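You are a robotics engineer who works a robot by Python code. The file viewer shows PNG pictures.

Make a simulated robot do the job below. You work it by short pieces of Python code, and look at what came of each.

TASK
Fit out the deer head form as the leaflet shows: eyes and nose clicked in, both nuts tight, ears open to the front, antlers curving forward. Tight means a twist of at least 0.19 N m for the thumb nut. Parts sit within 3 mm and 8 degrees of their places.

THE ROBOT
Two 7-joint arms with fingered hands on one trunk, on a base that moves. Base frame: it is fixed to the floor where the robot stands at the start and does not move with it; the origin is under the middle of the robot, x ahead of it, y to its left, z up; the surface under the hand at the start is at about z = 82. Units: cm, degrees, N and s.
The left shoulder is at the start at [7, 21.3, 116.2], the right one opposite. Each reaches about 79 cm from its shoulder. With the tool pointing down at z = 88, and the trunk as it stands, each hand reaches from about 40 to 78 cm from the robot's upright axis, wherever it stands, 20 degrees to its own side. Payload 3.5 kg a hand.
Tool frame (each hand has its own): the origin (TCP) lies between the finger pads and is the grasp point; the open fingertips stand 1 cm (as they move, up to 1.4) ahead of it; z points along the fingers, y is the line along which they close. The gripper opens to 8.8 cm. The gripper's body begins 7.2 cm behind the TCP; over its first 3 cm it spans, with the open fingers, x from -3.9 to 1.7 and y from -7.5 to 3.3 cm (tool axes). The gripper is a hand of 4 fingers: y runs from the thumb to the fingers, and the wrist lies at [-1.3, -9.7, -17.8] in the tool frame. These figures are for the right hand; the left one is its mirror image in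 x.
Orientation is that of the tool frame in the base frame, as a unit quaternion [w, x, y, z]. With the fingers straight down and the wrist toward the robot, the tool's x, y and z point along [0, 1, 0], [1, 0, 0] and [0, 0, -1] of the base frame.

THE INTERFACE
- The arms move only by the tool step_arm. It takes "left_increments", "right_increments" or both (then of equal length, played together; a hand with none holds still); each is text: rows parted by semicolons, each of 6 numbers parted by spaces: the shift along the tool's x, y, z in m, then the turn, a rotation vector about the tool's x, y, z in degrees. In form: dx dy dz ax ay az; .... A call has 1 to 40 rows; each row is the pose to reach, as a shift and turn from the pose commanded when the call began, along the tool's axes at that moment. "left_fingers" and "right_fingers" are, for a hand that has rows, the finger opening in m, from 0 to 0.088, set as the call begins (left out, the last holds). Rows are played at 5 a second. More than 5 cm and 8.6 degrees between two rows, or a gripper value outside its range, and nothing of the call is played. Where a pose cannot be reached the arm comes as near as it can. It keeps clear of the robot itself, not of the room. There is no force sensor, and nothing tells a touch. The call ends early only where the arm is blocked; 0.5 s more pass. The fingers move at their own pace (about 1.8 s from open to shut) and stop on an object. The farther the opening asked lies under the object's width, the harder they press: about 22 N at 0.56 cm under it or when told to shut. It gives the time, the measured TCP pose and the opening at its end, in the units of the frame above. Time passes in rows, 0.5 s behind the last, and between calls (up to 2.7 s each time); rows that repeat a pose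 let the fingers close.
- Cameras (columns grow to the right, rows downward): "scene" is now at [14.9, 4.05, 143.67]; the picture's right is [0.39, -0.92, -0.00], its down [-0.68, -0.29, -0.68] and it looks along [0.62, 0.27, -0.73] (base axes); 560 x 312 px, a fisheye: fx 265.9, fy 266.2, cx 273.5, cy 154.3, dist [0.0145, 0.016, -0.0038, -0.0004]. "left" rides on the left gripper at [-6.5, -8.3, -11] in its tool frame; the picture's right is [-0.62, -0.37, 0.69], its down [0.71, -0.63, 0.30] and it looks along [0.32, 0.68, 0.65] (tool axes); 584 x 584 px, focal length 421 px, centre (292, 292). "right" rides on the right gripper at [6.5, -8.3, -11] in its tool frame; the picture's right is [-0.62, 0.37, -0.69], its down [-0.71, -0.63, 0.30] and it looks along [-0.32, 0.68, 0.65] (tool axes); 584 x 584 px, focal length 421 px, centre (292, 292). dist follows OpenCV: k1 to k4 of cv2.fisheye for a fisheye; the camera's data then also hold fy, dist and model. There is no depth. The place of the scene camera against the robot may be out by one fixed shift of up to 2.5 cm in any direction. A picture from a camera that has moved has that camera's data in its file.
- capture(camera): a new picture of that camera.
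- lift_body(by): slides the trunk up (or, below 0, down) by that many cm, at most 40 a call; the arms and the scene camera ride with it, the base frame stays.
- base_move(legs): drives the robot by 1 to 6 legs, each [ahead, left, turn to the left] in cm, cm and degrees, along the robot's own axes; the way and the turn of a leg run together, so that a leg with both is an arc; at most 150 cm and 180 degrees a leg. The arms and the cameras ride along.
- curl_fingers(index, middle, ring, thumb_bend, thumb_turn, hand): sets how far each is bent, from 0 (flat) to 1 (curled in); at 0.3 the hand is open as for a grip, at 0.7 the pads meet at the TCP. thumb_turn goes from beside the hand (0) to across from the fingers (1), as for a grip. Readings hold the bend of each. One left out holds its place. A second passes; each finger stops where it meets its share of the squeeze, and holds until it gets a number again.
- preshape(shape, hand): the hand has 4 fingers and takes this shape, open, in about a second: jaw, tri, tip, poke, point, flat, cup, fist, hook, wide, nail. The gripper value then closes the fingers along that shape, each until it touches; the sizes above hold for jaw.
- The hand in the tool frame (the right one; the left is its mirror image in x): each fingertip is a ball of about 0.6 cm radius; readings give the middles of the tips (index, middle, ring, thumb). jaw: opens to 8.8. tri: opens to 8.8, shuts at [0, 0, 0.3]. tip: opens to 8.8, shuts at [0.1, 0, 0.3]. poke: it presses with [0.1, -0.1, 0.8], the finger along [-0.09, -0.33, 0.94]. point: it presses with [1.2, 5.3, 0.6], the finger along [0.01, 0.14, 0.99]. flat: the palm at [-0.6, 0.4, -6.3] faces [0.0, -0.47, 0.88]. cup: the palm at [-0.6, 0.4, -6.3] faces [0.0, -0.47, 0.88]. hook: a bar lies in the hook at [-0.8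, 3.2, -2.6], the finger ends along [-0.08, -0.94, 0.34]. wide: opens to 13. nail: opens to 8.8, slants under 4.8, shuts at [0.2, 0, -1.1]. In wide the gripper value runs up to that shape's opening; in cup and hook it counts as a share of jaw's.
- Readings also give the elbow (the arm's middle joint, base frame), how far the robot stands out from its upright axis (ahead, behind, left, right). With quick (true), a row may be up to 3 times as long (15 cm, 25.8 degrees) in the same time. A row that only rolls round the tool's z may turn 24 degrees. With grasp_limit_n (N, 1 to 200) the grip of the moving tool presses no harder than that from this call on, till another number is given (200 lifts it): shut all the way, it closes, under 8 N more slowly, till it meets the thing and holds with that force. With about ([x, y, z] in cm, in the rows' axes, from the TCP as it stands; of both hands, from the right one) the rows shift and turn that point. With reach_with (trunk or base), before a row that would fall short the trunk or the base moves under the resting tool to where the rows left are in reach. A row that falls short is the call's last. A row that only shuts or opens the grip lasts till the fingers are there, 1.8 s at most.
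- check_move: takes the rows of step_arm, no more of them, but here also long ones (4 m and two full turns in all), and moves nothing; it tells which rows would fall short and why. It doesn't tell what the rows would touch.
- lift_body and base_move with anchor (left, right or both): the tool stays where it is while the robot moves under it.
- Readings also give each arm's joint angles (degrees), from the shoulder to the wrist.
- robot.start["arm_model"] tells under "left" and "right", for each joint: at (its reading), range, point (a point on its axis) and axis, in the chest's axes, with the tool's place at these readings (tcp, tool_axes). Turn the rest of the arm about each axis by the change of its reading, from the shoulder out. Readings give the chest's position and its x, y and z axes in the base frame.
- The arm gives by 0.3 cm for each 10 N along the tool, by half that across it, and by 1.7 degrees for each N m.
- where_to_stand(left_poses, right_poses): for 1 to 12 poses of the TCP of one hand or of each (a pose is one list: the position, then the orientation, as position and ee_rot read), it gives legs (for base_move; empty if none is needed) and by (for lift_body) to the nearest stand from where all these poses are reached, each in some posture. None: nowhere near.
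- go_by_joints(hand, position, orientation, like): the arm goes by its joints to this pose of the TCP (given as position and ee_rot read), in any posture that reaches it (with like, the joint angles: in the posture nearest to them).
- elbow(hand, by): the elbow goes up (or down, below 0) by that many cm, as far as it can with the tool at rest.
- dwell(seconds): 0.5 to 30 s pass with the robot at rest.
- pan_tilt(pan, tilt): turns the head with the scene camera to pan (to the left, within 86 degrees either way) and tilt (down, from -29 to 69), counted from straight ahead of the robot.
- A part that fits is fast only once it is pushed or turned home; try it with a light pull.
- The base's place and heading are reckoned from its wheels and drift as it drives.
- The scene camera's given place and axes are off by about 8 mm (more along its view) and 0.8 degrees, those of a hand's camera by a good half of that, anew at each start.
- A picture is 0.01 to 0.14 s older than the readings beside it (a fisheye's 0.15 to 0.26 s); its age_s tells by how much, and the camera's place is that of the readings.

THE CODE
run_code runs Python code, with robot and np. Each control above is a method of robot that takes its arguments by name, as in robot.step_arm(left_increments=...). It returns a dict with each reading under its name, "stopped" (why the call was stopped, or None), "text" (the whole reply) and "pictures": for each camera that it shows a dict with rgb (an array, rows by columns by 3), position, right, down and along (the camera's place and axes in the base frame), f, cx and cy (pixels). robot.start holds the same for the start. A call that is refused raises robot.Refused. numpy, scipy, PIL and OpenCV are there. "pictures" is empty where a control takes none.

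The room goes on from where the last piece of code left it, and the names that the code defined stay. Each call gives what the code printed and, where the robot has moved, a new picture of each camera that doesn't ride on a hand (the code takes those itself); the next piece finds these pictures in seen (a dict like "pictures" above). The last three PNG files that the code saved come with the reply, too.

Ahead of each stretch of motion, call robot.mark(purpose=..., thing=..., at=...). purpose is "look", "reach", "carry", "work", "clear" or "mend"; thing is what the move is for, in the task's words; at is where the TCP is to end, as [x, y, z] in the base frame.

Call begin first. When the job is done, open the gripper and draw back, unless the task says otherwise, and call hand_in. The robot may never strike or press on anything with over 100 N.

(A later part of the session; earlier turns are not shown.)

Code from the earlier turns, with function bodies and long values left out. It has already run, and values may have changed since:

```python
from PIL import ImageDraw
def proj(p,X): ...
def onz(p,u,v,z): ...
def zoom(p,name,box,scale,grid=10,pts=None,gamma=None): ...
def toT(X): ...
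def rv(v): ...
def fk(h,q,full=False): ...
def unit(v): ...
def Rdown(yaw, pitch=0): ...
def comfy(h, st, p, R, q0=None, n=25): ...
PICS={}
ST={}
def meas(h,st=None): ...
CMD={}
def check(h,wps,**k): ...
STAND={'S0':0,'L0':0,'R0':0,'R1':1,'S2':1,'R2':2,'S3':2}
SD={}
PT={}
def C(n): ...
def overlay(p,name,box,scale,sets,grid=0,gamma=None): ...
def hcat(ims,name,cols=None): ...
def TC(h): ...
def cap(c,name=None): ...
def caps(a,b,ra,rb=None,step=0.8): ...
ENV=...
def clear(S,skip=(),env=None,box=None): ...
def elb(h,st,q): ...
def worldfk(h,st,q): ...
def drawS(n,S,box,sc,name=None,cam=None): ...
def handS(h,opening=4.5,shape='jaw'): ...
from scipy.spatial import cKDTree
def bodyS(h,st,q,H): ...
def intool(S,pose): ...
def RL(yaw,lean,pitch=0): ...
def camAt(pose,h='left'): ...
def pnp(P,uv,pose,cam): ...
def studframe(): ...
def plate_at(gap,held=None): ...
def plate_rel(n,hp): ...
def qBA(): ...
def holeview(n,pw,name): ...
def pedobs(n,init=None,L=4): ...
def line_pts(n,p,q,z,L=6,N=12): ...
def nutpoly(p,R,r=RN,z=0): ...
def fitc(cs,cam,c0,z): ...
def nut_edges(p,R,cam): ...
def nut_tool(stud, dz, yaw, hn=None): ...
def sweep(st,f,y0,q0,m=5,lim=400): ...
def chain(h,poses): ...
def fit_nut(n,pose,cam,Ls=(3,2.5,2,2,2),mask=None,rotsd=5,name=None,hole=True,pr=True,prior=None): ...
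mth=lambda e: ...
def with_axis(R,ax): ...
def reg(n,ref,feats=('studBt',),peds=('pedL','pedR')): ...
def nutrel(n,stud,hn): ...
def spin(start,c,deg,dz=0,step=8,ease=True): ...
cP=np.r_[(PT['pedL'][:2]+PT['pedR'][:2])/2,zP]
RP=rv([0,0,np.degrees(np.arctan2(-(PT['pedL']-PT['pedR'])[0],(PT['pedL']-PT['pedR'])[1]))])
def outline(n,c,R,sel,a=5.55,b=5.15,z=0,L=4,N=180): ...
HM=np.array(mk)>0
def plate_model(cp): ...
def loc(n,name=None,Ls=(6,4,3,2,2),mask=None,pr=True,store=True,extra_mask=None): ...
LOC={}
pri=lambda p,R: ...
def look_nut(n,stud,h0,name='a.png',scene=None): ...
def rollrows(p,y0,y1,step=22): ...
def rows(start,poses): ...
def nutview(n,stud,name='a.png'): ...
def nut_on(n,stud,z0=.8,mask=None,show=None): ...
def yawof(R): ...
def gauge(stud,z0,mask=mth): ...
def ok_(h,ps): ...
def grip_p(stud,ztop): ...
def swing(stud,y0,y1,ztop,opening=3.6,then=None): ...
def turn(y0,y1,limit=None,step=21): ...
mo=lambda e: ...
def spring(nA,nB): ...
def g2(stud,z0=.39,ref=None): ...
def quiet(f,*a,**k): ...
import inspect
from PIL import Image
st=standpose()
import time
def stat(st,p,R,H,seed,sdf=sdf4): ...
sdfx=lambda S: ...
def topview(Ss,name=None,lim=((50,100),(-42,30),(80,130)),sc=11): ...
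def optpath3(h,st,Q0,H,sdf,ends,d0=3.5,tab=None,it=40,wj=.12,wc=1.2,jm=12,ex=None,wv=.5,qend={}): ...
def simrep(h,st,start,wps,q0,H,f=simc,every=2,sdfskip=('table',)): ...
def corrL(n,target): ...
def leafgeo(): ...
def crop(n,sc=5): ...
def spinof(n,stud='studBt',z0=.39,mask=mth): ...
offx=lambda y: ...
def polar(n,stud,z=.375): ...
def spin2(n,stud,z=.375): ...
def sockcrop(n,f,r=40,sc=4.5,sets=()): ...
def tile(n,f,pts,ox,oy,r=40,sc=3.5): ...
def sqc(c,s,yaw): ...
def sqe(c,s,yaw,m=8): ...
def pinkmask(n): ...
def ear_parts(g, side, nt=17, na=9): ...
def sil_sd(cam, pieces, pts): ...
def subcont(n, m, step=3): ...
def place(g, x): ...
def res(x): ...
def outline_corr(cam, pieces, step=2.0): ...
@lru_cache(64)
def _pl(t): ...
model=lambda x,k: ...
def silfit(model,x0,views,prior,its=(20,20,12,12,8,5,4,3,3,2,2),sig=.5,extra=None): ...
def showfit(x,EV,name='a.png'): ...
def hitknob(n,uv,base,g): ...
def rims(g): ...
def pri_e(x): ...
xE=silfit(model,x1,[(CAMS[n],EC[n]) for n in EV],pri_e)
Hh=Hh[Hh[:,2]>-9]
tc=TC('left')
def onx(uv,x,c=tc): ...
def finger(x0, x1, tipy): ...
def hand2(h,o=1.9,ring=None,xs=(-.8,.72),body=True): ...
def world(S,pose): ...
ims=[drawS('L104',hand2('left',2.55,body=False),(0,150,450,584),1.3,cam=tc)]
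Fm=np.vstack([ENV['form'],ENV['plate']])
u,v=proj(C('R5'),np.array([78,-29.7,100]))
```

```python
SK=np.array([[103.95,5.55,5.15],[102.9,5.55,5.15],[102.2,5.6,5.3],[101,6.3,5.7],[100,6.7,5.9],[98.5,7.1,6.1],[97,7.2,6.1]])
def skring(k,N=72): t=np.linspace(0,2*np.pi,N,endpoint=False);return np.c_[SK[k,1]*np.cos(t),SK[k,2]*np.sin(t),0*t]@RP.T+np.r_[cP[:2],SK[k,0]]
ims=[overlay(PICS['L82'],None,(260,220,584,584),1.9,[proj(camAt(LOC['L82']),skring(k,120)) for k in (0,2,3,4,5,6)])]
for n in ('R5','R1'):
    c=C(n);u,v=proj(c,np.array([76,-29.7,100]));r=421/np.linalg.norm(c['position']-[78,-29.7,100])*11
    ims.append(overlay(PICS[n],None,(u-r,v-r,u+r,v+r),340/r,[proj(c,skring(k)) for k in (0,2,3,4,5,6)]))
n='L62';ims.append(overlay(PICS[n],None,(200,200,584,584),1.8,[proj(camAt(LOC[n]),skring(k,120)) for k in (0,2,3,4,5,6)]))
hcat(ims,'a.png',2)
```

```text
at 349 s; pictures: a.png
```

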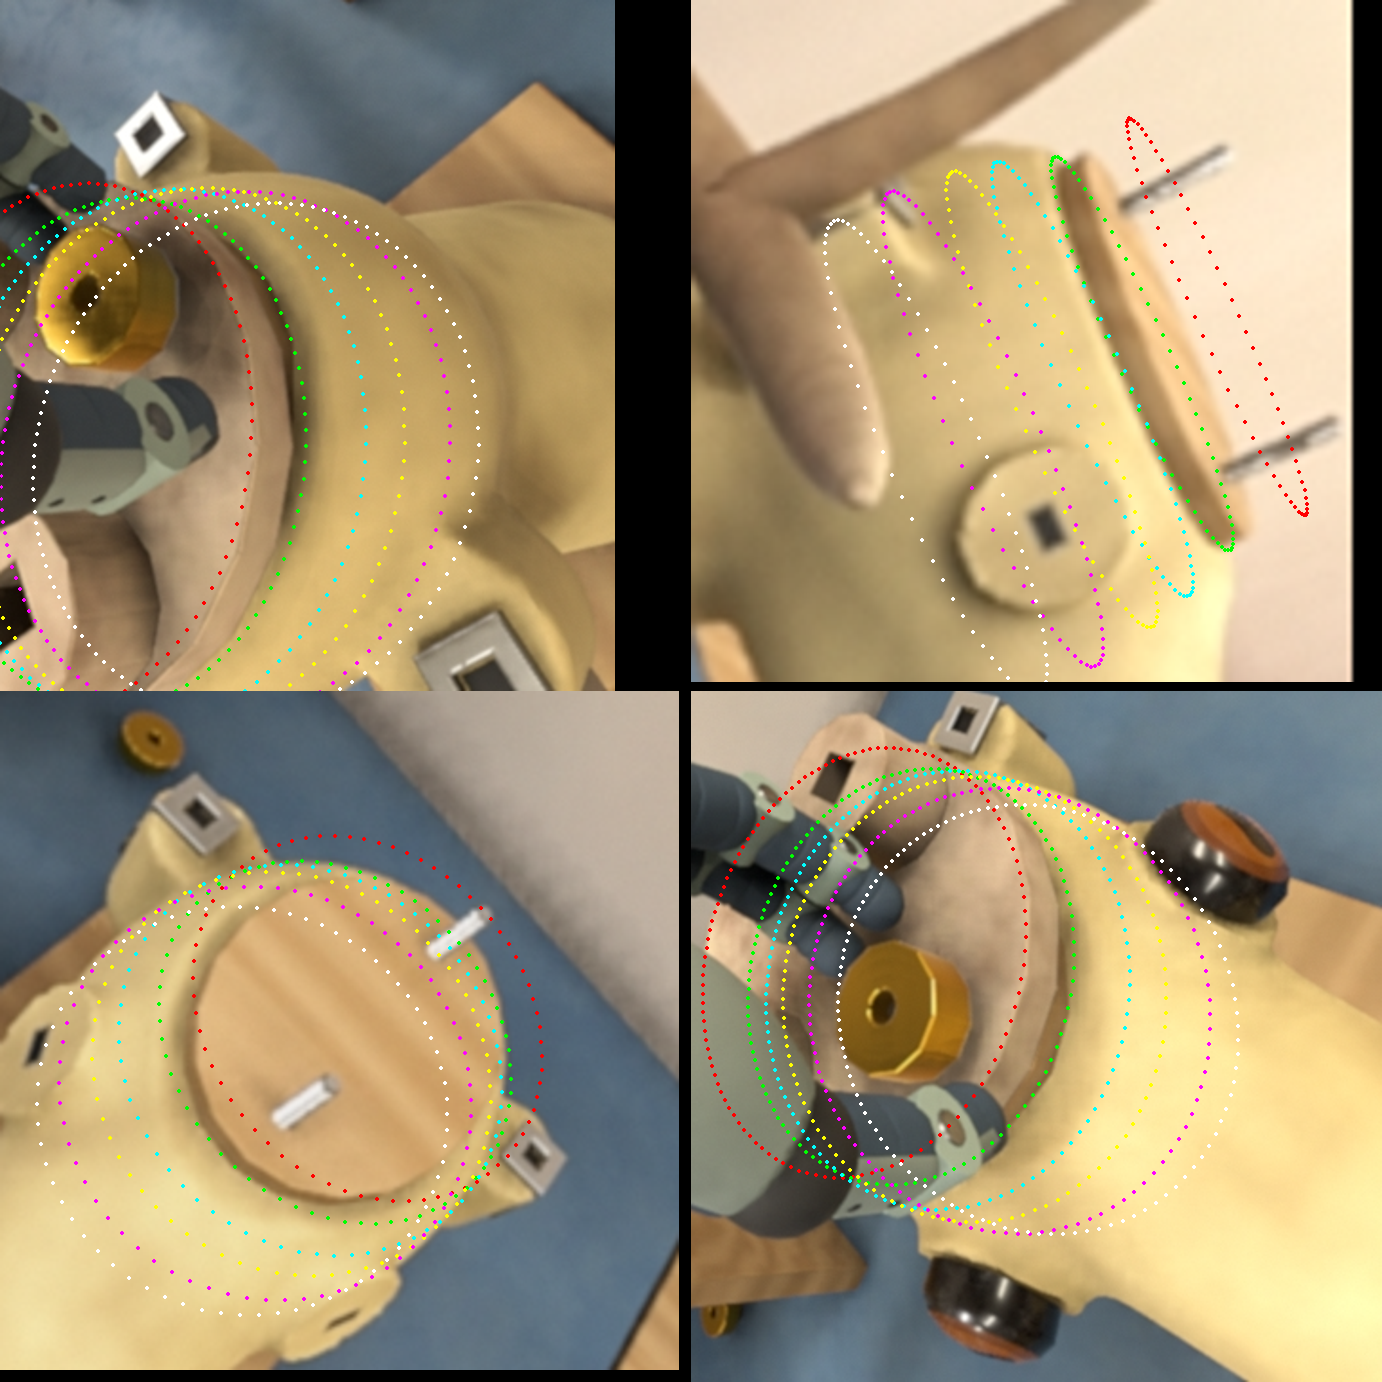

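```python
SK=np.array([[103.95,5.55,5.15],[102.9,5.55,5.15],[102.2,5.9,5.4],[101,6.7,5.8],[100,7.1,6.0],[98.5,7.5,6.2],[97,7.6,6.2]])
def cyl(c,r,z0,z1,d=.25):
    t=np.arange(0,2*np.pi,d/r);o=[np.c_[c[0]+r*np.cos(t),c[1]+r*np.sin(t),0*t+z] for z in np.arange(z0,z1+.01,d)]
    for rr in np.arange(d,r,d): t=np.arange(0,2*np.pi,d/rr);o.append(np.c_[c[0]+rr*np.cos(t),c[1]+rr*np.sin(t),0*t+z1])
    return np.vstack(o)
t=np.linspace(0,2*np.pi,150,endpoint=False);F=[]
for z in np.arange(97,103.96,.25): F.append(np.c_[np.interp(z,SK[::-1,0],SK[::-1,1])*np.cos(t),np.interp(z,SK[::-1,0],SK[::-1,2])*np.sin(t),0*t]@RP.T+np.r_[cP[:2],z])
for s in np.arange(.1,1.01,.06): F.append(np.c_[5.55*s*np.cos(t),5.15*s*np.sin(t),0*t]@RP.T+np.r_[cP[:2],103.95])
F+=[cyl(PT[k],1.57,103.9,106.15) for k in('pedL','pedR')]+[cyl(PT[k],1.32,104.6,105.72) for k in('studFt','studBt')]
FORMP=np.vstack(F);trF=cKDTree(FORMP)
gE=xE[:27].copy()
def earcloud(side,g=None):
    P=ear_parts(gE if g is None else g,side,nt=61,na=25);S=np.vstack([p[:25] for p in P[1:]])
    # pull the root to where the rims really meet the knob
    tt=np.repeat(np.linspace(0,1,61)[:-1],25);S[:,0]+=np.exp(-tt/.12)*np.maximum(-S[:,0]-.3,0)*.6
    ins=(np.hypot(S[:,0],S[:,1])<np.interp(S[:,2],[0,gE[3],gE[4]],gE[:3]))&(S[:,2]<gE[4]);return S[~ins]
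EARP={s:earcloud(s) for s in (1,-1)};trE={s:cKDTree(EARP[s]) for s in (1,-1)}
def gap(tr,S): d=tr.query(S[:,:3])[0]-S[:,3];return d.min(),int(d.argmin())
def eargrip(yaw,lean,z=1.05,pitch=0): R=RL(yaw,lean,pitch);return np.array([0,0,z])-R@[0,0,.3],R
for side,sock,leans in ((-1,'earSR',(-10,-5,0,5,10,15)),(1,'earSL',(0,-5,-10,-15,-20,-25,-30))):
  for ring in (None,5,8):
    print('side',side,'ring',ring)
    for ln in leans:
        o=[]
        for y in (-25,-15,-5,5,15,25):
            g=eargrip(y,ln);Hs=[world(hand2('left',oo,ring),g) for oo in (1.85,2.6)]
            e=min(gap(trE[side],S)[0] for S in Hs);f=min(gap(trF,np.c_[S[:,:3]@RP.T+PT[sock],S[:,3]])[0] for S in Hs);o.append(f'{y}: {e:4.1f}/{f:4.1f}')
        print('  lean',ln,' | '.join(o))
```

```text
side -1 ring None
  lean -10 -25: -0.6/-0.1 | -15: -0.2/ 0.2 | -5:  0.3/ 0.7 | 5:  0.5/ 0.9 | 15:  0.2/ 0.8 | 25: -0.1/ 0.7
  lean -5 -25: -0.3/-0.2 | -15:  0.2/ 0.2 | -5:  0.5/ 0.7 | 5:  0.7/ 0.6 | 15:  0.4/ 0.5 | 25:  0.2/ 0.4
  lean 0 -25: -0.1/-0.2 | -15:  0.2/ 0.2 | -5:  0.5/ 0.5 | 5:  0.7/ 0.3 | 15:  0.6/ 0.2 | 25:  0.4/ 0.2
  lean 5 -25: -0.1/-0.3 | -15:  0.2/ 0.1 | -5:  0.5/ 0.2 | 5:  0.7/ 0.0 | 15:  0.6/-0.1 | 25:  0.4/-0.1
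  lean 10 -25: -0.1/-0.5 | -15:  0.2/-0.2 | -5:  0.5/-0.0 | 5:  0.7/-0.3 | 15:  0.6/-0.4 | 25:  0.4/-0.4
  lean 15 -25: -0.1/-0.7 | -15:  0.2/-0.5 | -5:  0.4/-0.4 | 5:  0.7/-0.5 | 15:  0.6/-0.6 | 25:  0.4/-0.7
side -1 ring 5
  lean -10 -25: -0.6/-0.1 | -15: -0.2/ 0.2 | -5:  0.3/ 0.7 | 5:  0.5/ 1.1 | 15:  0.2/ 1.4 | 25: -0.1/ 0.9
  lean -5 -25: -0.3/-0.2 | -15:  0.2/ 0.2 | -5:  0.5/ 0.7 | 5:  0.7/ 1.1 | 15:  0.4/ 1.3 | 25:  0.2/ 0.8
  lean 0 -25: -0.1/-0.2 | -15:  0.2/ 0.2 | -5:  0.5/ 0.7 | 5:  0.7/ 1.1 | 15:  0.6/ 1.3 | 25:  0.4/ 0.7
  lean 5 -25: -0.1/-0.3 | -15:  0.2/ 0.1 | -5:  0.5/ 0.4 | 5:  0.7/ 0.8 | 15:  0.6/ 1.2 | 25:  0.4/ 0.7
  lean 10 -25: -0.1/-0.5 | -15:  0.2/-0.2 | -5:  0.5/ 0.0 | 5:  0.7/ 0.3 | 15:  0.6/ 0.6 | 25:  0.4/ 0.5
  lean 15 -25: -0.1/-0.7 | -15:  0.2/-0.5 | -5:  0.4/-0.4 | 5:  0.7/-0.2 | 15:  0.6/ 0.1 | 25:  0.4/ 0.1
side -1 ring 8
  lean -10 -25: -0.6/-0.1 | -15: -0.2/ 0.2 | -5:  0.3/ 0.7 | 5:  0.5/ 1.1 | 15:  0.2/ 1.4 | 25: -0.1/ 1.0
  lean -5 -25: -0.3/-0.2 | -15:  0.2/ 0.2 | -5:  0.5/ 0.7 | 5:  0.7/ 1.1 | 15:  0.4/ 1.3 | 25:  0.2/ 1.0
  lean 0 -25: -0.1/-0.2 | -15:  0.2/ 0.2 | -5:  0.5/ 0.7 | 5:  0.7/ 1.1 | 15:  0.6/ 1.3 | 25:  0.4/ 1.0
  lean 5 -25: -0.1/-0.3 | -15:  0.2/ 0.1 | -5:  0.5/ 0.4 | 5:  0.7/ 0.8 | 15:  0.6/ 1.2 | 25:  0.4/ 1.0
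  lean 10 -25: -0.1/-0.5 | -15:  0.2/-0.2 | -5:  0.5/ 0.0 | 5:  0.7/ 0.3 | 15:  0.6/ 0.6 | 25:  0.4/ 0.9
  lean 15 -25: -0.1/-0.7 | -15:  0.2/-0.5 | -5:  0.4/-0.4 | 5:  0.7/-0.2 | 15:  0.6/ 0.1 | 25:  0.4/ 0.5
side 1 ring None
  lean 0 -25: -0.5/ 0.9 | -15: -0.6/ 1.2 | -5: -0.6/ 0.8 | 5: -0.7/ 0.5 | 15: -0.8/ 0.1 | 25: -0.8/-0.3
  lean -5 -25: -0.6/ 0.9 | -15: -0.5/ 0.7 | -5: -0.5/ 0.3 | 5: -0.7/ 0.1 | 15: -0.7/-0.2 | 25: -0.7/-0.4
  lean -10 -25: -0.6/ 0.6 | -15: -0.6/ 0.2 | -5: -0.6/-0.1 | 5: -0.7/-0.3 | 15: -0.6/-0.4 | 25: -0.7/-0.7
  lean -15 -25: -0.6/ 0.1 | -15: -0.6/-0.3 | -5: -0.6/-0.6 | 5: -0.6/-0.7 | 15: -0.7/-0.7 | 25: -0.7/-0.7
  lean -20 -25: -0.5/-0.4 | -15: -0.6/-0.8 | -5: -0.6/-1.0 | 5: -0.7/-0.9 | 15: -0.6/-0.8 | 25: -0.7/-0.7
  lean -25 -25: -0.3/-1.0 | -15: -0.3/-1.3 | -5: -0.3/-1.3 | 5: -0.4/-1.1 | 15: -0.5/-0.9 | 25: -0.7/-0.8
  lean -30 -25: -0.0/-1.4 | -15: -0.0/-1.5 | -5: -0.0/-1.6 | 5: -0.1/-1.2 | 15: -0.2/-0.9 | 25: -0.4/-0.8
side 1 ring 5
  lean 0 -25:  0.4/ 0.9 | -15:  0.6/ 1.2 | -5:  0.4/ 0.8 | 5:  0.1/ 0.5 | 15: -0.3/ 0.1 | 25: -0.7/-0.3
  lean -5 -25:  0.4/ 0.9 | -15:  0.6/ 0.7 | -5:  0.7/ 0.3 | 5:  0.5/ 0.1 | 15:  0.2/-0.2 | 25: -0.4/-0.4
  lean -10 -25:  0.4/ 0.6 | -15:  0.6/ 0.2 | -5:  0.7/-0.1 | 5:  0.5/-0.3 | 15:  0.3/-0.4 | 25: -0.0/-0.7
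  lean -15 -25:  0.4/ 0.1 | -15:  0.6/-0.3 | -5:  0.7/-0.6 | 5:  0.5/-0.7 | 15:  0.3/-0.7 | 25: -0.0/-0.7
  lean -20 -25:  0.4/-0.4 | -15:  0.6/-0.8 | -5:  0.7/-1.0 | 5:  0.5/-0.9 | 15:  0.2/-0.8 | 25:  0.0/-0.7
  lean -25 -25:  0.4/-1.0 | -15:  0.6/-1.3 | -5:  0.7/-1.3 | 5:  0.4/-1.1 | 15:  0.2/-0.9 | 25: -0.0/-0.8
  lean -30 -25:  0.4/-1.4 | -15:  0.6/-1.5 | -5:  0.7/-1.6 | 5:  0.4/-1.2 | 15:  0.2/-0.9 | 25: -0.0/-0.8
side 1 ring 8
  lean 0 -25:  0.4/ 0.9 | -15:  0.6/ 1.2 | -5:  0.4/ 0.8 | 5:  0.1/ 0.5 | 15: -0.3/ 0.1 | 25: -0.6/-0.3
  lean -5 -25:  0.4/ 0.9 | -15:  0.6/ 0.7 | -5:  0.7/ 0.3 | 5:  0.5/ 0.1 | 15:  0.2/-0.2 | 25: -0.1/-0.4
  lean -10 -25:  0.4/ 0.6 | -15:  0.6/ 0.2 | -5:  0.7/-0.1 | 5:  0.5/-0.3 | 15:  0.3/-0.4 | 25: -0.0/-0.7
  lean -15 -25:  0.4/ 0.1 | -15:  0.6/-0.3 | -5:  0.7/-0.6 | 5:  0.5/-0.7 | 15:  0.3/-0.7 | 25: -0.0/-0.7
  lean -20 -25:  0.4/-0.4 | -15:  0.6/-0.8 | -5:  0.7/-1.0 | 5:  0.5/-0.9 | 15:  0.2/-0.8 | 25:  0.0/-0.7
  lean -25 -25:  0.4/-1.0 | -15:  0.6/-1.3 | -5:  0.7/-1.3 | 5:  0.4/-1.1 | 15:  0.2/-0.9 | 25: -0.0/-0.8
  lean -30 -25:  0.4/-1.4 | -15:  0.6/-1.5 | -5:  0.7/-1.6 | 5:  0.4/-1.2 | 15:  0.2/-0.9 | 25: -0.0/-0.8
at 349 s; pictures: none, as the robot has not moved
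```

```python
RB=rv([0,0,xE[31]]);EB={s:RB@[0,s*xE[30],0]+xE[27:30] for s in (1,-1)};print(EB)
def earS(side): 
    P=EARP[side][::1];keep=[];tr=cKDTree(P);used=np.zeros(len(P),bool)
    for i in range(len(P)):
        if not used[i]: keep.append(i);used[tr.query_ball_point(P[i],.9)]=True
    return np.vstack([np.c_[P[keep],np.full(len(keep),.45)],[[0,0,.7,1.35],[0,0,1.7,1.35]],caps([0,0,-.4],[0,0,-2.2],.5,.5)])
ES={s:earS(s) for s in (1,-1)};print(len(ES[1]))
ENV['earL']=world(ES[1],(EB[1],RB));ENV['earR']=world(ES[-1],(EB[-1],RB))
H2=hand2('left',2.6,5)[::2]
GR={-1:eargrip(9,0),1:eargrip(-14,-2)}
def onpart(pose,g): return pose[0]+pose[1]@g[0],pose[1]@g[1]
for s,sock in ((-1,'earSR'),(1,'earSL')):
    for nm,pose in (('block',(EB[s],RB)),('block+4 fwd',(EB[s]+[-6,0,4],RB)),('form',(PT[sock],RP))):
        p,R=onpart(pose,GR[s]);r=comfy('left',st,p,R)
        if r is None: print(s,nm,'none');continue
        S=bodyS('left',st,r[1],H2)[0];cl=clear(S,('table','earL' if s==1 else 'earR','earblk','form','plate','top'));k=min(cl,key=cl.get)
        print(s,nm,p.round(1),'margin %.0f'%r[0],r[1].round(),'elbow',elb('left',st,r[1]).round(),k,round(cl[k],1))
for s in (-1,1):
    p,R=onpart((EB[s],RB),GR[s]);check('left',[(CMD['left'][0]+[0,0,5],CMD['left'][1]),(np.array([56,-10,112.]),Rdown(-20)),(p+[-3,0,15],R),(p,R)])
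```

```text
{1: array([59.87, 15.64, 85.45]), -1: array([59.94,  9.52, 85.45])}
108
-1 block [59.9  9.5 86.8] margin 14 [131.  57. -66. 130. -58.  43. -49.] elbow [ 58.   6. 130.] earL 3.3
-1 block+4 fwd none
-1 form [ 78.6 -37.  100.8] margin 30 [123.   7.  22.  80.  51. -10.  26.] elbow [ 55. -21. 136.] fbase 16.5
1 block [59.9 15.6 86.8] margin 28 [ 23. 119.  64. 116. -36.  10. -80.] elbow [ 46.  18. 133.] earR 3.3
1 block+4 fwd [53.9 15.6 90.8] margin 17 [ 13. 124.  56. 127. -52.   7. -87.] elbow [ 45.  16. 136.] earR 4.9
1 form [ 78.4 -22.5 100.8] margin 31 [139.  46.  22. 108.  47.  14. -15.] elbow [ 58.  -1. 136.] shelf 8.2
24 rows: left hand would fall short: row 10, 11, 12, 13, 14, 15, 16, 17, 18, 19, 20, 21, 22, 23, 24 (row 10: joint 1, 4 at its end (1 is at the shoulder); short by 1.5 cm and 4.0 degrees; another posture of the arm reaches the last pose; with reach_with the robot looks for a place from which the rows are in reach)
left fingertips at the last pose, as now bent (base frame): [[55.0, 31.4, 86.4], [54.2, 32.7, 86.4], [50.9, 32.3, 91.2], [50.2, 29.5, 86.4]]
26 rows: left hand would fall short: row 10, 11, 12, 13, 14, 15, 16, 17, 18, 19, 20, 21, 22, 23, 24, 25 (row 10: joint 1, 4 at its end (1 is at the shoulder); short by 1.0 cm and 2.0 degrees; another posture of the arm reaches the last pose; with reach_with the robot looks for a place from which the rows are in reach)
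left fingertips at the last pose, as now bent (base frame): [[52.8, 36.0, 86.3], [52.5, 37.5, 86.4], [49.3, 38.3, 91.3], [47.6, 36.1, 86.3]]
at 349 s; pictures: scene
```

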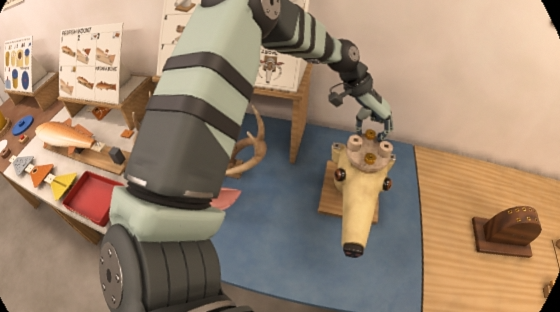

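```python
print((ENV['antL']-np.r_[PT['antLbase'],0])[::3].round(1).tolist())
cand=[]
for f in ('antLbase','antRbase'):
  for n in PICS:
    if n[0]=='S': continue
    c=C(n);p=PT[f]+[0,0,2];d=p-c['position']
    if d@c['along']<5: continue
    u,v=proj(c,p)
    if 20<u<564 and 20<v<564:
        m=HM if n[0]=='L' else HM[:,::-1]
        if not m[int(v),int(u)]: cand.append((round(np.linalg.norm(d)),n,f,unit(d).round(1)))
for x in sorted(cand,key=lambda x:x[0])[:30]: print(x)
```

```text
[[0.2, -0.0, -0.2, 1.6], [0.3, 0.5, 1.6, 1.4], [0.7, 1.1, 3.3, 1.2], [1.2, 2.0, 4.9, 1.2], [1.7, 3.1, 6.3, 1.2], [1.9, 4.5, 7.6, 1.1], [1.9, 6.1, 8.7, 1.1], [1.3, 7.8, 9.8, 1.1], [0.4, 9.4, 10.7, 1.1], [-0.9, 10.8, 11.5, 1.0], [-2.7, 11.9, 12.2, 1.0], [-4.7, 12.4, 12.8, 0.9], [-6.9, 12.3, 13.3, 0.9], [-9.2, 11.6, 13.9, 0.9], [-11.5, 10.3, 14.4, 0.7], [-13.7, 8.4, 15.1, 0.6], [-15.7, 5.9, 15.8, 0.4], [1.0, 2.2, 6.4, 0.6], [0.0, 1.8, 8.9, 0.5], [-0.9, 1.4, 11.3, 0.3], [0.2, 9.9, 12.6, 0.8], [0.1, 10.2, 15.1, 0.7], [0.1, 10.4, 17.6, 0.6], [-0.2, 10.0, 19.3, 0.6], [-0.7, 9.5, 22.0, 0.4], [-6.7, 12.3, 13.3, 0.8], [-7.0, 11.8, 15.7, 0.7], [-7.4, 11.3, 18.0, 0.6], [-7.8, 10.8, 20.4, 0.4]]
(38, 'L28', 'antRbase', array([ 0.2,  0.1, -1. ]))
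(40, 'L28', 'antLbase', array([ 0.2,  0.3, -0.9]))
(45, 'R5', 'antRbase', array([ 0.7, -0.6, -0.5]))
(47, 'R3', 'antLbase', array([ 0.4, -0.1, -0.9]))
(49, 'R2', 'antRbase', array([ 0.4,  0.3, -0.9]))
(50, 'R4', 'antLbase', array([ 0.7, -0.2, -0.6]))
(51, 'L58', 'antRbase', array([-0.1,  0.8, -0.6]))
(51, 'L59', 'antRbase', array([-0.1,  0.8, -0.6]))
(53, 'L55', 'antRbase', array([-0. ,  0.8, -0.5]))
(53, 'L56', 'antRbase', array([-0. ,  0.8, -0.6]))
(53, 'L57', 'antRbase', array([-0. ,  0.8, -0.5]))
(54, 'R4', 'antRbase', array([ 0.7, -0.4, -0.6]))
(54, 'L82', 'antRbase', array([-0.2,  0.8, -0.5]))
(55, 'L45', 'antRbase', array([ 0. ,  0.9, -0.5]))
(55, 'L46', 'antRbase', array([ 0. ,  0.9, -0.5]))
(56, 'L44', 'antRbase', array([ 0. ,  0.8, -0.5]))
(58, 'L0', 'antLbase', array([ 0.7, -0.1, -0.7]))
(59, 'L37', 'antLbase', array([ 0.1,  0.9, -0.5]))
(60, 'L0', 'antRbase', array([ 0.7, -0.2, -0.7]))
(61, 'L1', 'antLbase', array([ 0.7,  0.1, -0.7]))
(62, 'L57', 'antLbase', array([-0. ,  0.9, -0.5]))
(62, 'L1', 'antRbase', array([ 0.7, -0.1, -0.7]))
(63, 'L55', 'antLbase', array([-0. ,  0.9, -0.4]))
(63, 'L56', 'antLbase', array([-0. ,  0.9, -0.5]))
(63, 'L82', 'antLbase', array([-0.2,  0.9, -0.5]))
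(65, 'L44', 'antLbase', array([ 0. ,  0.9, -0.5]))
(65, 'L45', 'antLbase', array([ 0. ,  0.9, -0.4]))
(65, 'L46', 'antLbase', array([ 0. ,  0.9, -0.4]))
at 349 s; pictures: none, as the robot has not moved
```

```python
ims=[]
for n,f in (('L28','antRbase'),('R5','antRbase'),('R5','antLbase'),('R3','antLbase'),('L58','antRbase'),('R4','antLbase'),('R4','antRbase'),('L1','antLbase')):
    c=camAt(LOC[n]) if n in LOC else C(n);p=PT[f]+[0,0,3.5];u,v=proj(c,p);r=int(421/((p-c['position'])@c['along'])*7.5);box=(int(u)-r,int(v)-r,int(u)+r,int(v)+r)
    im=drawS(n,np.vstack([ENV['antL'],ENV['antR']]),box,215/r,cam=c);ImageDraw.Draw(im).text((3,3),n+f,fill=(255,255,0));ims.append(im)
hcat(ims,'a.png',4)
hcat([Image.fromarray(PICS[n]['rgb']) for n in ('L28','L29','L30')],'b.png')
```

```text
at 349 s; pictures: a.png, b.png
```

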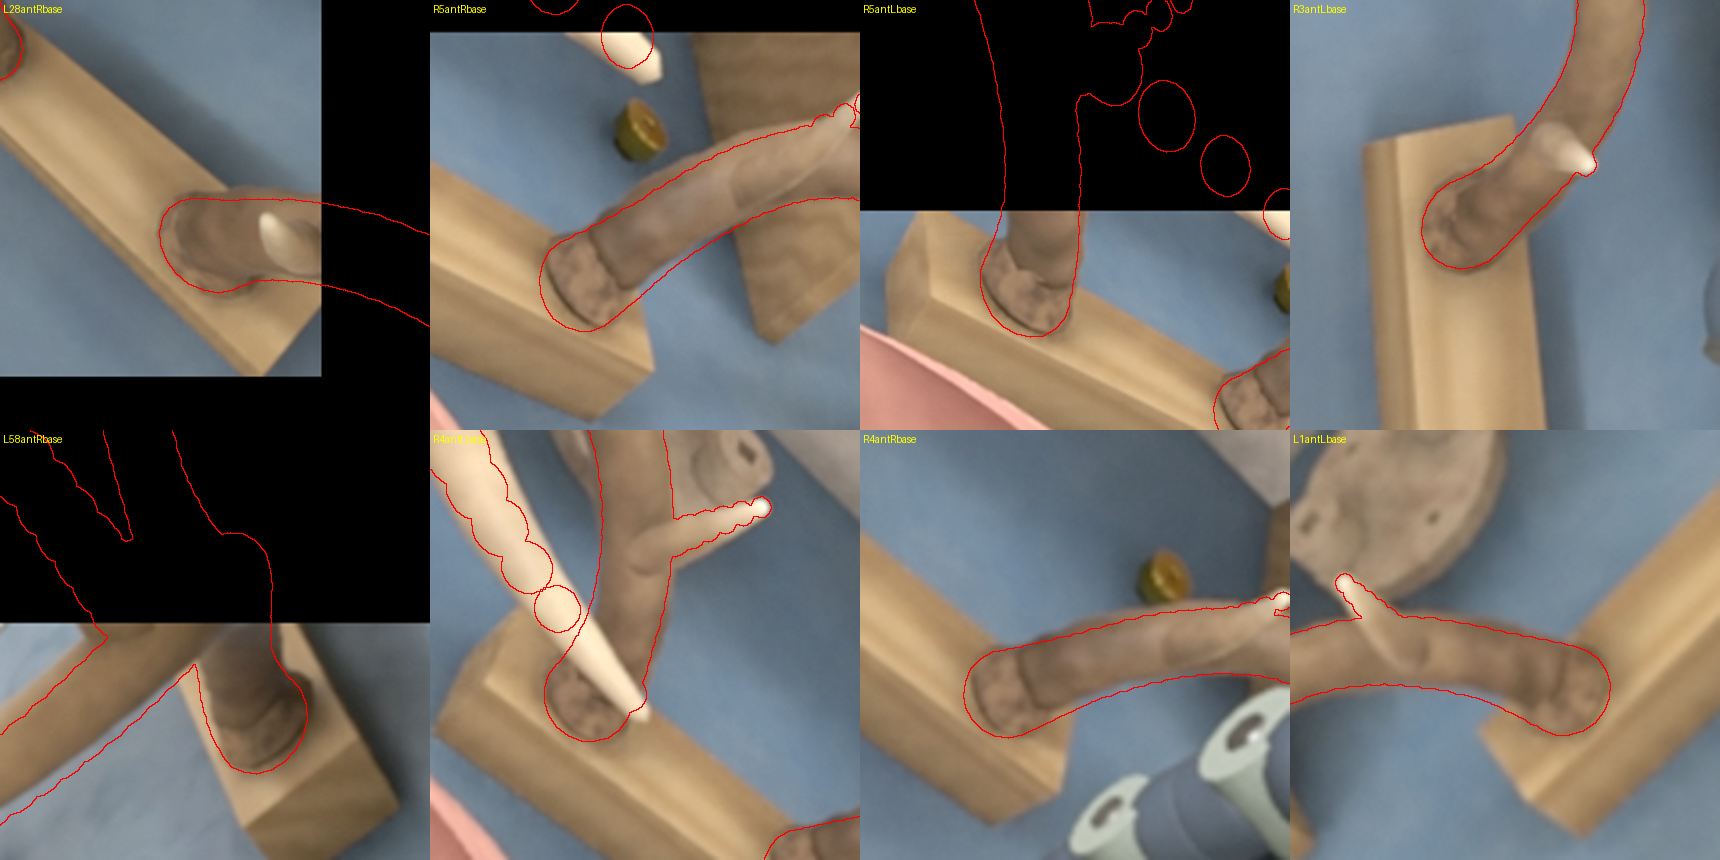

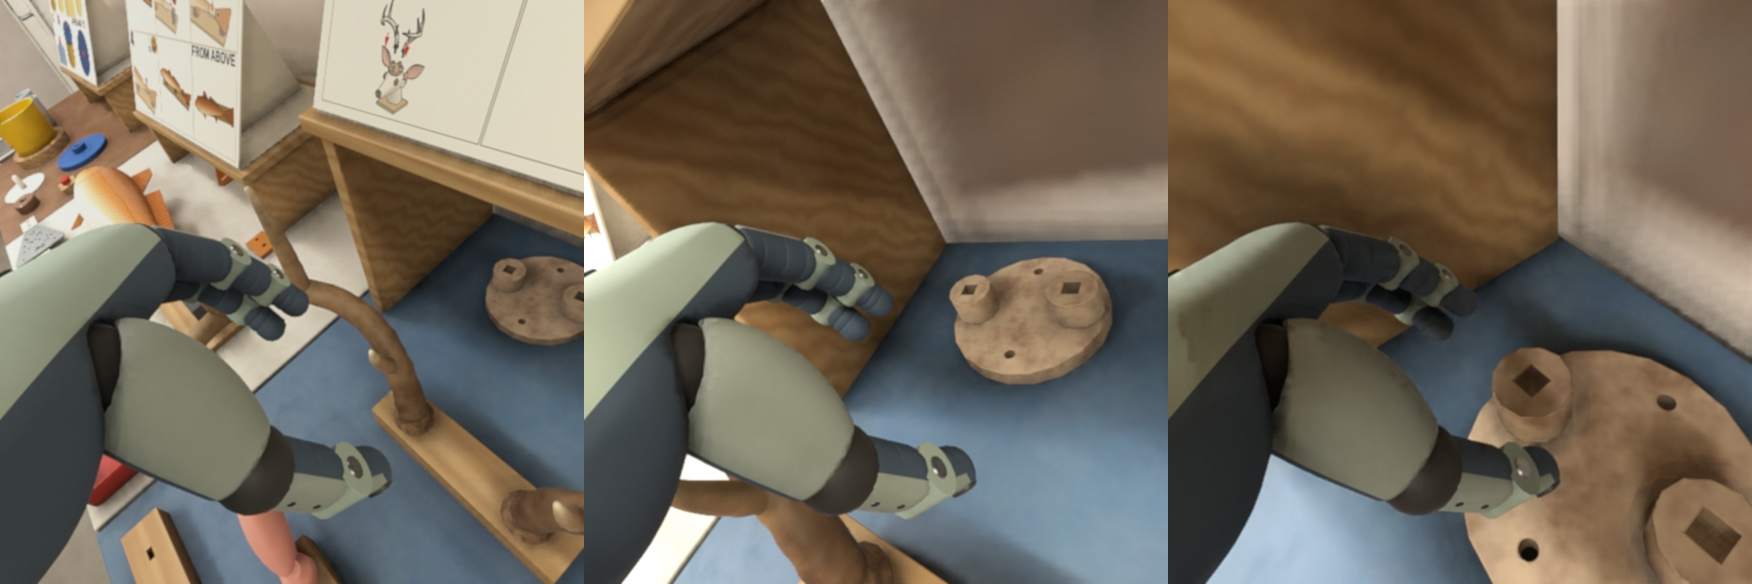

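```python
AB={1:np.array([75.85,18.27,85.8]),-1:np.array([76.05,7.3,85.8])}
RA=rv([0,0,1.0])
AS={s:intool(ENV['antL' if s==1 else 'antR'],(AB[s],RA)) for s in (1,-1)}
for s in (1,-1): print(AS[s][:16].round(2).tolist())
def beam(s,z):
    B=AS[s][:20];f=lambda z:np.array([np.interp(z,B[:,2],B[:,k]) for k in range(3)]);return f(z),unit(f(z+1.2)-f(z-1.2))
def antgrip(s,z,psi,gam,zb=-.1):
    # beam point at height z lies at tool (0.6,0,zb); psi = heading of the fingers about the beam; gam tips the fingers down
    c,d=beam(s,z);x=-d;zz=rv([0,0,psi])@[1,0,0];zz=unit(zz-x*(zz@x));R=np.c_[x,np.cross(zz,x),zz]@rv([0,gam,0]);return c-R@[.6,0,zb],R
HJ={o:hand2('left',o,o,xs=(-.5,.9)) for o in (1.9,3.0)}
wr=np.array([[1.3,-9.7,-17.8,3.4]])
PED={1:np.r_[PT['pedL'][:2],106.15],-1:np.r_[PT['pedR'][:2],106.15]}
formE={'form':ENV['form'],'eL':world(ES[1],(PT['earSL'],RP)),'eR':world(ES[-1],(PT['earSR'],RP))}
def mind(S,E): return (np.linalg.norm(S[:,None,:3]-E[None,:,:3],axis=2)-S[:,None,3]-E[None,:,3]).min()
for s in (1,-1):
    print('side',s)
    for gam in (0,12,24):
        for psi in (-60,-45,-30,-15,0,15,30,45,60):
            g=antgrip(s,4.0,psi,gam);S=world(np.vstack([HJ[3.0],wr]),g);far=S[np.linalg.norm(S[:,:3]-g[0],axis=1)>3.8]
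            own=min(mind(S,AS[s][AS[s][:,2]>7.2]),mind(far,AS[s]))
            Sb=world(S,(AB[s],RA));cb=clear(Sb,('antL' if s==1 else 'antR','earL','earR'));kb=min(cb,key=cb.get)
            Sf=world(S,(PED[s],RP));cf={k:mind(Sf,E) for k,E in formE.items()};cf['top']=gap(trF,Sf)[0];cf['other']=mind(Sf,world(AS[-s],(PED[-s],RP)));cf.update(clear(Sf,env={'x':np.array([[0,0,0,0.]])}));kf=min(cf,key=cf.get)
            print(f'  gam {gam} psi {psi}: own {own:.1f} | block {kb} {cb[kb]:.1f} | form {kf} {cf[kf]:.1f} other {cf["other"]:.1f} | wrist',S[-1,:3].round(0))
```

```text
[[0.0, -0.01, 0.37, 1.6], [0.0, 0.12, 1.0, 1.53], [0.04, 0.28, 1.62, 1.46], [0.12, 0.45, 2.21, 1.39], [0.23, 0.65, 2.79, 1.31], [0.37, 0.88, 3.36, 1.25], [0.52, 1.12, 3.91, 1.24], [0.69, 1.39, 4.44, 1.23], [0.86, 1.68, 4.95, 1.22], [1.03, 2.0, 5.45, 1.21], [1.2, 2.34, 5.94, 1.2], [1.37, 2.71, 6.41, 1.19], [1.51, 3.1, 6.86, 1.18], [1.63, 3.52, 7.31, 1.17], [1.73, 3.97, 7.74, 1.16], [1.79, 4.44, 8.15, 1.15]]
[[-0.2, -0.0, 0.35, 1.6], [-0.21, -0.14, 0.99, 1.53], [-0.17, -0.3, 1.6, 1.46], [-0.1, -0.48, 2.2, 1.39], [0.01, -0.69, 2.78, 1.31], [0.13, -0.92, 3.34, 1.25], [0.28, -1.17, 3.89, 1.24], [0.43, -1.44, 4.42, 1.23], [0.59, -1.74, 4.93, 1.22], [0.76, -2.07, 5.43, 1.21], [0.92, -2.42, 5.92, 1.2], [1.07, -2.79, 6.39, 1.19], [1.2, -3.19, 6.84, 1.18], [1.31, -3.61, 7.28, 1.17], [1.39, -4.07, 7.71, 1.16], [1.43, -4.54, 8.13, 1.15]]
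side 1
  gam 0 psi -60: own 0.8 | block antblk -0.2 | form top 1.2 other 6.4 | wrist [-17.  10.   4.]
  gam 0 psi -45: own 0.8 | block antblk -0.1 | form top 1.2 other 6.0 | wrist [-19.   7.   6.]
  gam 0 psi -30: own 0.8 | block antblk 0.2 | form top 1.1 other 5.6 | wrist [-19.   3.   8.]
  gam 0 psi -15: own 0.8 | block antblk 0.4 | form top 1.2 other 5.4 | wrist [-18.  -2.  10.]
  gam 0 psi 0: own 0.8 | block antblk 0.6 | form top 1.3 other 4.1 | wrist [-17.  -6.  12.]
  gam 0 psi 15: own 0.8 | block antblk 0.8 | form other 1.4 other 1.4 | wrist [-14. -10.  13.]
  gam 0 psi 30: own 0.9 | block antblk 1.1 | form other 0.7 other 0.7 | wrist [-10. -13.  13.]
  gam 0 psi 45: own 1.0 | block antR -0.5 | form other -1.0 other -1.0 | wrist [ -5. -16.  13.]
  gam 0 psi 60: own 1.0 | block antR -2.6 | form other -2.9 other -2.9 | wrist [  1. -17.  12.]
  gam 12 psi -60: own 0.0 | block antblk 0.2 | form top 1.2 other 6.3 | wrist [-16.  12.   7.]
  gam 12 psi -45: own 0.7 | block antblk 0.3 | form top 1.1 other 5.8 | wrist [-18.   8.   9.]
  gam 12 psi -30: own 0.7 | block antblk 0.5 | form top 1.1 other 5.5 | wrist [-18.   4.  12.]
  gam 12 psi -15: own 0.7 | block antblk 0.5 | form top 1.2 other 5.3 | wrist [-17.  -0.  13.]
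  gam 12 psi 0: own 0.8 | block antblk 0.7 | form top 1.3 other 4.2 | wrist [-16.  -4.  15.]
  gam 12 psi 15: own 0.8 | block antblk 0.9 | form top 1.5 other 1.8 | wrist [-13.  -8.  16.]
  gam 12 psi 30: own 0.9 | block antblk 1.2 | form top 1.7 other 1.8 | wrist [ -9. -12.  17.]
  gam 12 psi 45: own 1.0 | block antR -0.4 | form other -1.8 other -1.8 | wrist [ -4. -14.  16.]
  gam 12 psi 60: own 1.0 | block antR -0.8 | form other -1.8 other -1.8 | wrist [  2. -16.  15.]
  gam 24 psi -60: own 0.8 | block antblk 0.5 | form top 1.2 other 6.1 | wrist [-15.  13.  10.]
  gam 24 psi -45: own -0.3 | block antblk 0.5 | form top 1.2 other 5.7 | wrist [-16.   9.  13.]
  gam 24 psi -30: own -1.7 | block antblk 0.5 | form top 1.2 other 5.4 | wrist [-16.   5.  15.]
  gam 24 psi -15: own 0.6 | block antblk 0.6 | form top 1.3 other 5.2 | wrist [-15.   1.  16.]
  gam 24 psi 0: own 0.8 | block antblk 0.8 | form top 1.4 other 5.2 | wrist [-14.  -3.  18.]
  gam 24 psi 15: own 0.9 | block antblk 1.0 | form top 1.6 other 4.5 | wrist [-11.  -7.  19.]
  gam 24 psi 30: own 1.0 | block antblk 1.4 | form other 1.8 other 1.8 | wrist [ -7. -10.  19.]
  gam 24 psi 45: own 1.0 | block antR 1.6 | form other -1.0 other -1.0 | wrist [ -2. -12.  19.]
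  gam 24 psi 60: own 1.1 | block shelf 1.4 | form other -0.3 other -0.3 | wrist [  4. -13.  18.]
side -1
  gam 0 psi -60: own 1.0 | block antblk 2.0 | form other 1.4 other 1.4 | wrist [-16.   7.  12.]
  gam 0 psi -45: own 1.1 | block antblk 2.4 | form other 2.2 other 2.2 | wrist [-19.   2.  10.]
  gam 0 psi -30: own 0.9 | block antblk 2.8 | form other 2.6 other 2.6 | wrist [-19.  -3.   8.]
  gam 0 psi -15: own 1.1 | block antblk 2.8 | form top 3.0 other 3.2 | wrist [-19.  -8.   5.]
  gam 0 psi 0: own 1.2 | block antblk 2.6 | form top 3.2 other 3.6 | wrist [-17. -12.   3.]
  gam 0 psi 15: own 1.2 | block table 0.9 | form eR 3.3 other 3.7 | wrist [-14. -15.   0.]
  gam 0 psi 30: own 1.2 | block table -1.2 | form eR 3.0 other 4.0 | wrist [-11. -17.  -2.]
  gam 0 psi 45: own 1.2 | block table -3.1 | form eR 2.6 other 4.5 | wrist [ -7. -18.  -3.]
  gam 0 psi 60: own 1.2 | block table -4.6 | form eR 2.2 other 5.0 | wrist [ -3. -19.  -5.]
  gam 12 psi -60: own 1.0 | block antblk 2.1 | form top 2.1 other 2.3 | wrist [-15.   6.  15.]
  gam 12 psi -45: own 1.0 | block antblk 2.5 | form top 2.5 other 2.7 | wrist [-18.   1.  13.]
  gam 12 psi -30: own -0.6 | block antblk 2.9 | form top 2.8 other 3.1 | wrist [-18.  -5.  11.]
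  gam 12 psi -15: own -0.4 | block antblk 2.7 | form top 3.1 other 3.5 | wrist [-18.  -9.   8.]
  gam 12 psi 0: own 1.1 | block antblk 2.5 | form top 3.3 other 3.6 | wrist [-16. -13.   6.]
  gam 12 psi 15: own 1.2 | block antblk 2.4 | form top 3.2 other 3.9 | wrist [-13. -16.   4.]
  gam 12 psi 30: own 1.2 | block table 2.0 | form eR 3.1 other 4.2 | wrist [-10. -18.   2.]
  gam 12 psi 45: own 1.2 | block table 0.1 | form eR 2.7 other 4.7 | wrist [ -6. -20.  -0.]
  gam 12 psi 60: own 1.1 | block table -1.4 | form eR 2.4 other 5.3 | wrist [ -2. -20.  -2.]
  gam 24 psi -60: own 1.0 | block antblk 2.3 | form top 2.3 other 3.1 | wrist [-14.   3.  18.]
  gam 24 psi -45: own -0.4 | block antblk 2.7 | form top 2.7 other 3.2 | wrist [-16.  -2.  16.]
  gam 24 psi -30: own -1.4 | block antblk 2.8 | form top 3.0 other 3.5 | wrist [-17.  -6.  14.]
  gam 24 psi -15: own -1.5 | block antblk 2.5 | form top 3.2 other 3.6 | wrist [-16. -11.  11.]
  gam 24 psi 0: own 0.4 | block antblk 2.4 | form top 3.2 other 3.7 | wrist [-14. -15.   9.]
  gam 24 psi 15: own 1.2 | block antblk 2.3 | form top 3.1 other 4.1 | wrist [-11. -17.   7.]
  gam 24 psi 30: own 1.2 | block antblk 2.4 | form eR 3.0 other 4.5 | wrist [ -8. -20.   5.]
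  gam 24 psi 45: own 1.2 | block antblk 2.5 | form eR 2.7 other 5.0 | wrist [ -4. -21.   3.]
  gam 24 psi 60: own 1.2 | block legR 0.5 | form eR 2.7 other 5.6 | wrist [ -0. -21.   2.]
at 349 s; pictures: none, as the robot has not moved
```

```python
print(rv([0,0,st[2]])@fk('left',np.array(ST['left_joint angles']),True)[2][1]+[st[0],st[1],st[3]],ST['stands out'],ST['trunk travel left (down, up)'])
GA={1:antgrip(1,4.3,-10,6),-1:antgrip(-1,4.0,-45,0)}
SOC={1:PT['earSL'],-1:PT['earSR']}
poses={}
for s in (-1,1):
    t='L' if s==1 else 'R'
    poses['e'+t+'pick']=onpart((EB[s],RB),GR[s]);poses['e'+t+'out']=onpart((EB[s]+[-7,0,5],RB),GR[s]);poses['e'+t+'put']=onpart((SOC[s],RP),GR[s])
    poses['a'+t+'pick']=onpart((AB[s],RA),GA[s]);poses['a'+t+'put']=onpart((PED[s]+[0,0,2],RP),GA[s])
poses['emid']=(np.array([55,-12,108.]),Rdown(0));poses['amid']=onpart((np.array([70,-5,110.]),RA),GA[1])
def qeval(st,p,R):
    best=None
    for sd in ([140,25,-10,95,0,-20,0],[100,50,-20,90,-20,0,0]):
        r=comfy('left',st,p,R,q0=sd,n=8)
        if r and r[1][1]<80 and (best is None or r[0]>best[0]): best=r
    return best
t0=time.time();res=[]
for hd in (-39,-25,-12):
    for sa,sb in ((20,-8),(20,-14),(24,-8),(24,-14),(16,-14),(20,-20)):
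        for z in (122,114):
            b=np.array([sa,sb])-(rv([0,0,hd])@[7,21.3,0])[:2];s2=(*b,hd,z);m={}
            for k,(p,R) in poses.items(): r=qeval(s2,p,R);m[k]=r[0] if r else -1
            k=min(m,key=m.get);res.append((round(m[k]),k,round(np.mean(list(m.values()))),hd,sa,sb,z,b.round(1)))
res.sort(key=lambda r:(-r[0],-r[2]))
for r in res[:14]: print(r)
print(time.time()-t0)
```

```text
[ 32.9   -6.9  122.11] [61.5, 26.5, 48.1, 57.0] [-78.4, 5.6]
(14, 'emid', 34, -25, 16, -14, 122, array([  0.7, -30.3]))
(13, 'emid', 31, -39, 16, -14, 114, array([ -2.8, -26.1]))
(11, 'emid', 28, -25, 20, -20, 114, array([  4.7, -36.3]))
(10, 'eLout', 26, -39, 20, -20, 114, array([  1.2, -32.1]))
(8, 'emid', 34, -12, 20, -20, 122, array([  8.7, -39.4]))
(8, 'emid', 26, -39, 20, -14, 114, array([  1.2, -26.1]))
(7, 'eRput', 33, -12, 16, -14, 122, array([  4.7, -33.4]))
(7, 'emid', 31, -12, 20, -20, 114, array([  8.7, -39.4]))
(6, 'emid', 31, -12, 16, -14, 114, array([  4.7, -33.4]))
(5, 'emid', 32, -12, 20, -14, 122, array([  8.7, -33.4]))
(5, 'emid', 28, -25, 20, -14, 114, array([  4.7, -30.3]))
(4, 'emid', 26, -39, 20, -8, 114, array([  1.2, -20.1]))
(2, 'emid', 30, -12, 20, -14, 114, array([  8.7, -33.4]))
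(2, 'emid', 22, -39, 24, -14, 114, array([  5.2, -26.1]))
15.62974500656128
at 349 s; pictures: none, as the robot has not moved
```

```python
poses['emid']=(np.array([57,-8,104.]),Rdown(0));res=[]
for hd in (-33,-25,-17):
    for sa,sb in ((16,-14),(18,-12),(18,-16),(14,-16),(20,-16),(16,-18)):
        for z in (122.08,118):
            b=np.array([sa,sb])-(rv([0,0,hd])@[7,21.3,0])[:2];s2=(*b,hd,z);m={}
            for k,(p,R) in poses.items(): r=qeval(s2,p,R);m[k]=round(r[0]) if r else -1
            k=min(m,key=m.get);res.append((m[k],k,round(np.mean(list(m.values()))),hd,sa,sb,z,b.round(1),list(m.values())))
res.sort(key=lambda r:(-r[0],-r[2]));print(list(poses))
for r in res[:12]: print(r)
```

```text
['eRpick', 'eRout', 'eRput', 'aRpick', 'aRput', 'eLpick', 'eLout', 'eLput', 'aLpick', 'aLput', 'emid', 'amid']
(19, 'eRput', 35, -25, 16, -14, 122.08, array([  0.7, -30.3]), [48, 34, 19, 47, 37, 46, 31, 45, 37, 31, 20, 22])
(19, 'eRput', 35, -25, 16, -14, 118, array([  0.7, -30.3]), [45, 32, 19, 53, 37, 40, 28, 44, 48, 31, 20, 20])
(18, 'eRput', 34, -17, 16, -18, 118, array([  3.1, -36.3]), [44, 37, 18, 51, 40, 44, 31, 43, 31, 31, 23, 19])
(17, 'eRput', 34, -17, 18, -16, 118, array([  5.1, -34.3]), [43, 31, 17, 52, 35, 41, 29, 43, 50, 29, 17, 17])
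(16, 'emid', 34, -17, 18, -16, 122.08, array([  5.1, -34.3]), [47, 34, 17, 46, 35, 48, 33, 44, 40, 29, 16, 20])
(14, 'eRput', 34, -25, 14, -16, 118, array([ -1.3, -32.3]), [46, 38, 14, 48, 41, 43, 29, 45, 27, 33, 25, 21])
(14, 'eRput', 33, -17, 14, -16, 118, array([  1.1, -34.3]), [45, 38, 14, 48, 41, 44, 33, 39, 27, 31, 22, 18])
(13, 'emid', 33, -17, 20, -16, 118, array([  7.1, -34.3]), [42, 28, 19, 51, 32, 40, 27, 40, 58, 28, 13, 17])
(13, 'emid', 31, -33, 20, -16, 118, array([  2.5, -30.1]), [41, 28, 31, 41, 29, 28, 19, 36, 56, 24, 13, 24])
(12, 'eRput', 34, -17, 16, -14, 122.08, array([  3.1, -32.3]), [47, 34, 12, 50, 37, 48, 36, 39, 37, 29, 20, 19])
(12, 'eRput', 34, -17, 16, -14, 118, array([  3.1, -32.3]), [43, 31, 12, 54, 36, 43, 32, 39, 48, 29, 19, 17])
(12, 'emid', 34, -17, 20, -16, 122.08, array([  7.1, -34.3]), [47, 31, 19, 44, 32, 45, 30, 46, 49, 28, 12, 20])
at 349 s; pictures: none, as the robot has not moved
```

```python
print({s:[n for n in STAND if STAND[n]==s][:1] for s in range(7)},SD)
hcat([Image.fromarray(PICS[n]['rgb']) for n in ('L87','L51','L60')],'a.png')
```

```text
{0: ['S0'], 1: ['R1'], 2: ['R2'], 3: ['R3'], 4: ['R17'], 5: ['L15'], 6: ['S16']} {0: array([-0.91,  0.72,  0.04, -0.05, -0.06,  1.09]), 1: array([-0.9 ,  0.92,  0.03, -0.04, -0.  ,  1.76]), 2: array([-0.91,  1.39,  0.04, -0.04, -0.02,  1.9 ]), 3: array([-0.85,  1.53,  0.01, -0.08, -0.06,  2.26]), 4: array([-0.54,  1.11,  0.  , -0.01, -0.03,  1.49]), 5: array([-0.17,  0.3 ,  0.03,  0.02,  0.14,  0.73])}
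at 349 s; pictures: a.png
```

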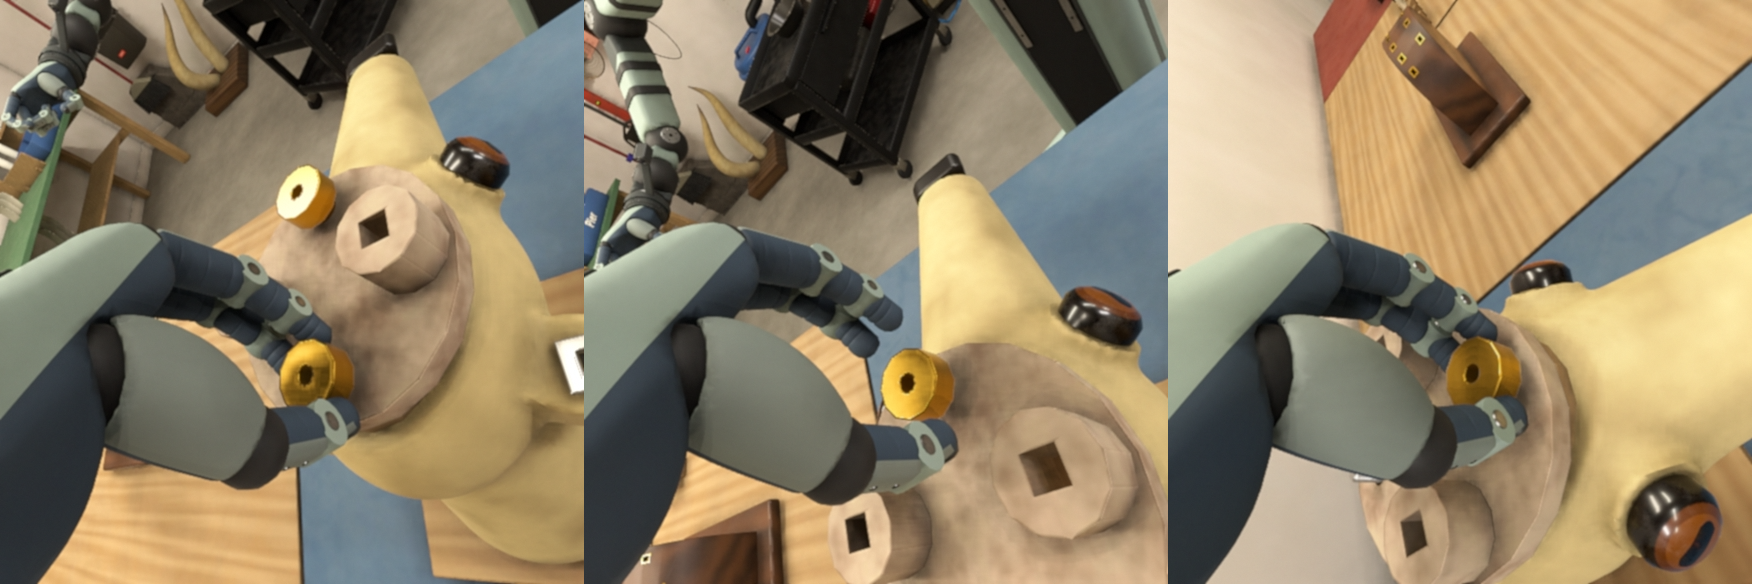

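```python
c=camAt(LOC['L51'])
for uv in ((905-584,176),(856-584,183),(944-584,44),(1062-584,140),(775-584,168)): print(uv,onz(c,*uv,0).round(0))
c=camAt(LOC['L87']);print(onz(c,314,108,0).round(0))
for s in range(7):
    n=[n for n in STAND if STAND[n]==s][0];s_=PICS[n]['st'];print(s,toT(s_['chest position']).round(1),np.round(np.degrees(np.arctan2(s_['chest axes'][0][1],s_['chest axes'][0][0]))-21.5,1))
print(ST['right_elbow'],toT(ST['right_elbow']),meas('right')[0])
```

```text
(321, 176) [-69. -83.   0.]
(272, 183) [ -90. -111.    0.]
(360, 44) [-123.  -42.    0.]
(478, 140) [-30. -24.   0.]
(191, 168) [-168. -177.    0.]
[ -90. -110.    0.]
0 [  0.2  -0.2 116.2] -21.5
1 [  1.1   1.6 116.2] -1.8
2 [  2.1   2.3 116.2] 18.5
3 [  2.9   4.3 116.1] 43.0
4 [  8.9 -26.  116.1] 5.6
5 [-10.4  -9.8 109.1] -17.5
6 [ 14.1 -19.2 116.1] -39.2
[14.79, -64.2, 120.88] [ -9.77 -65.15 120.88] [ 34.94 -71.95 108.73]
at 349 s; pictures: none, as the robot has not moved
```

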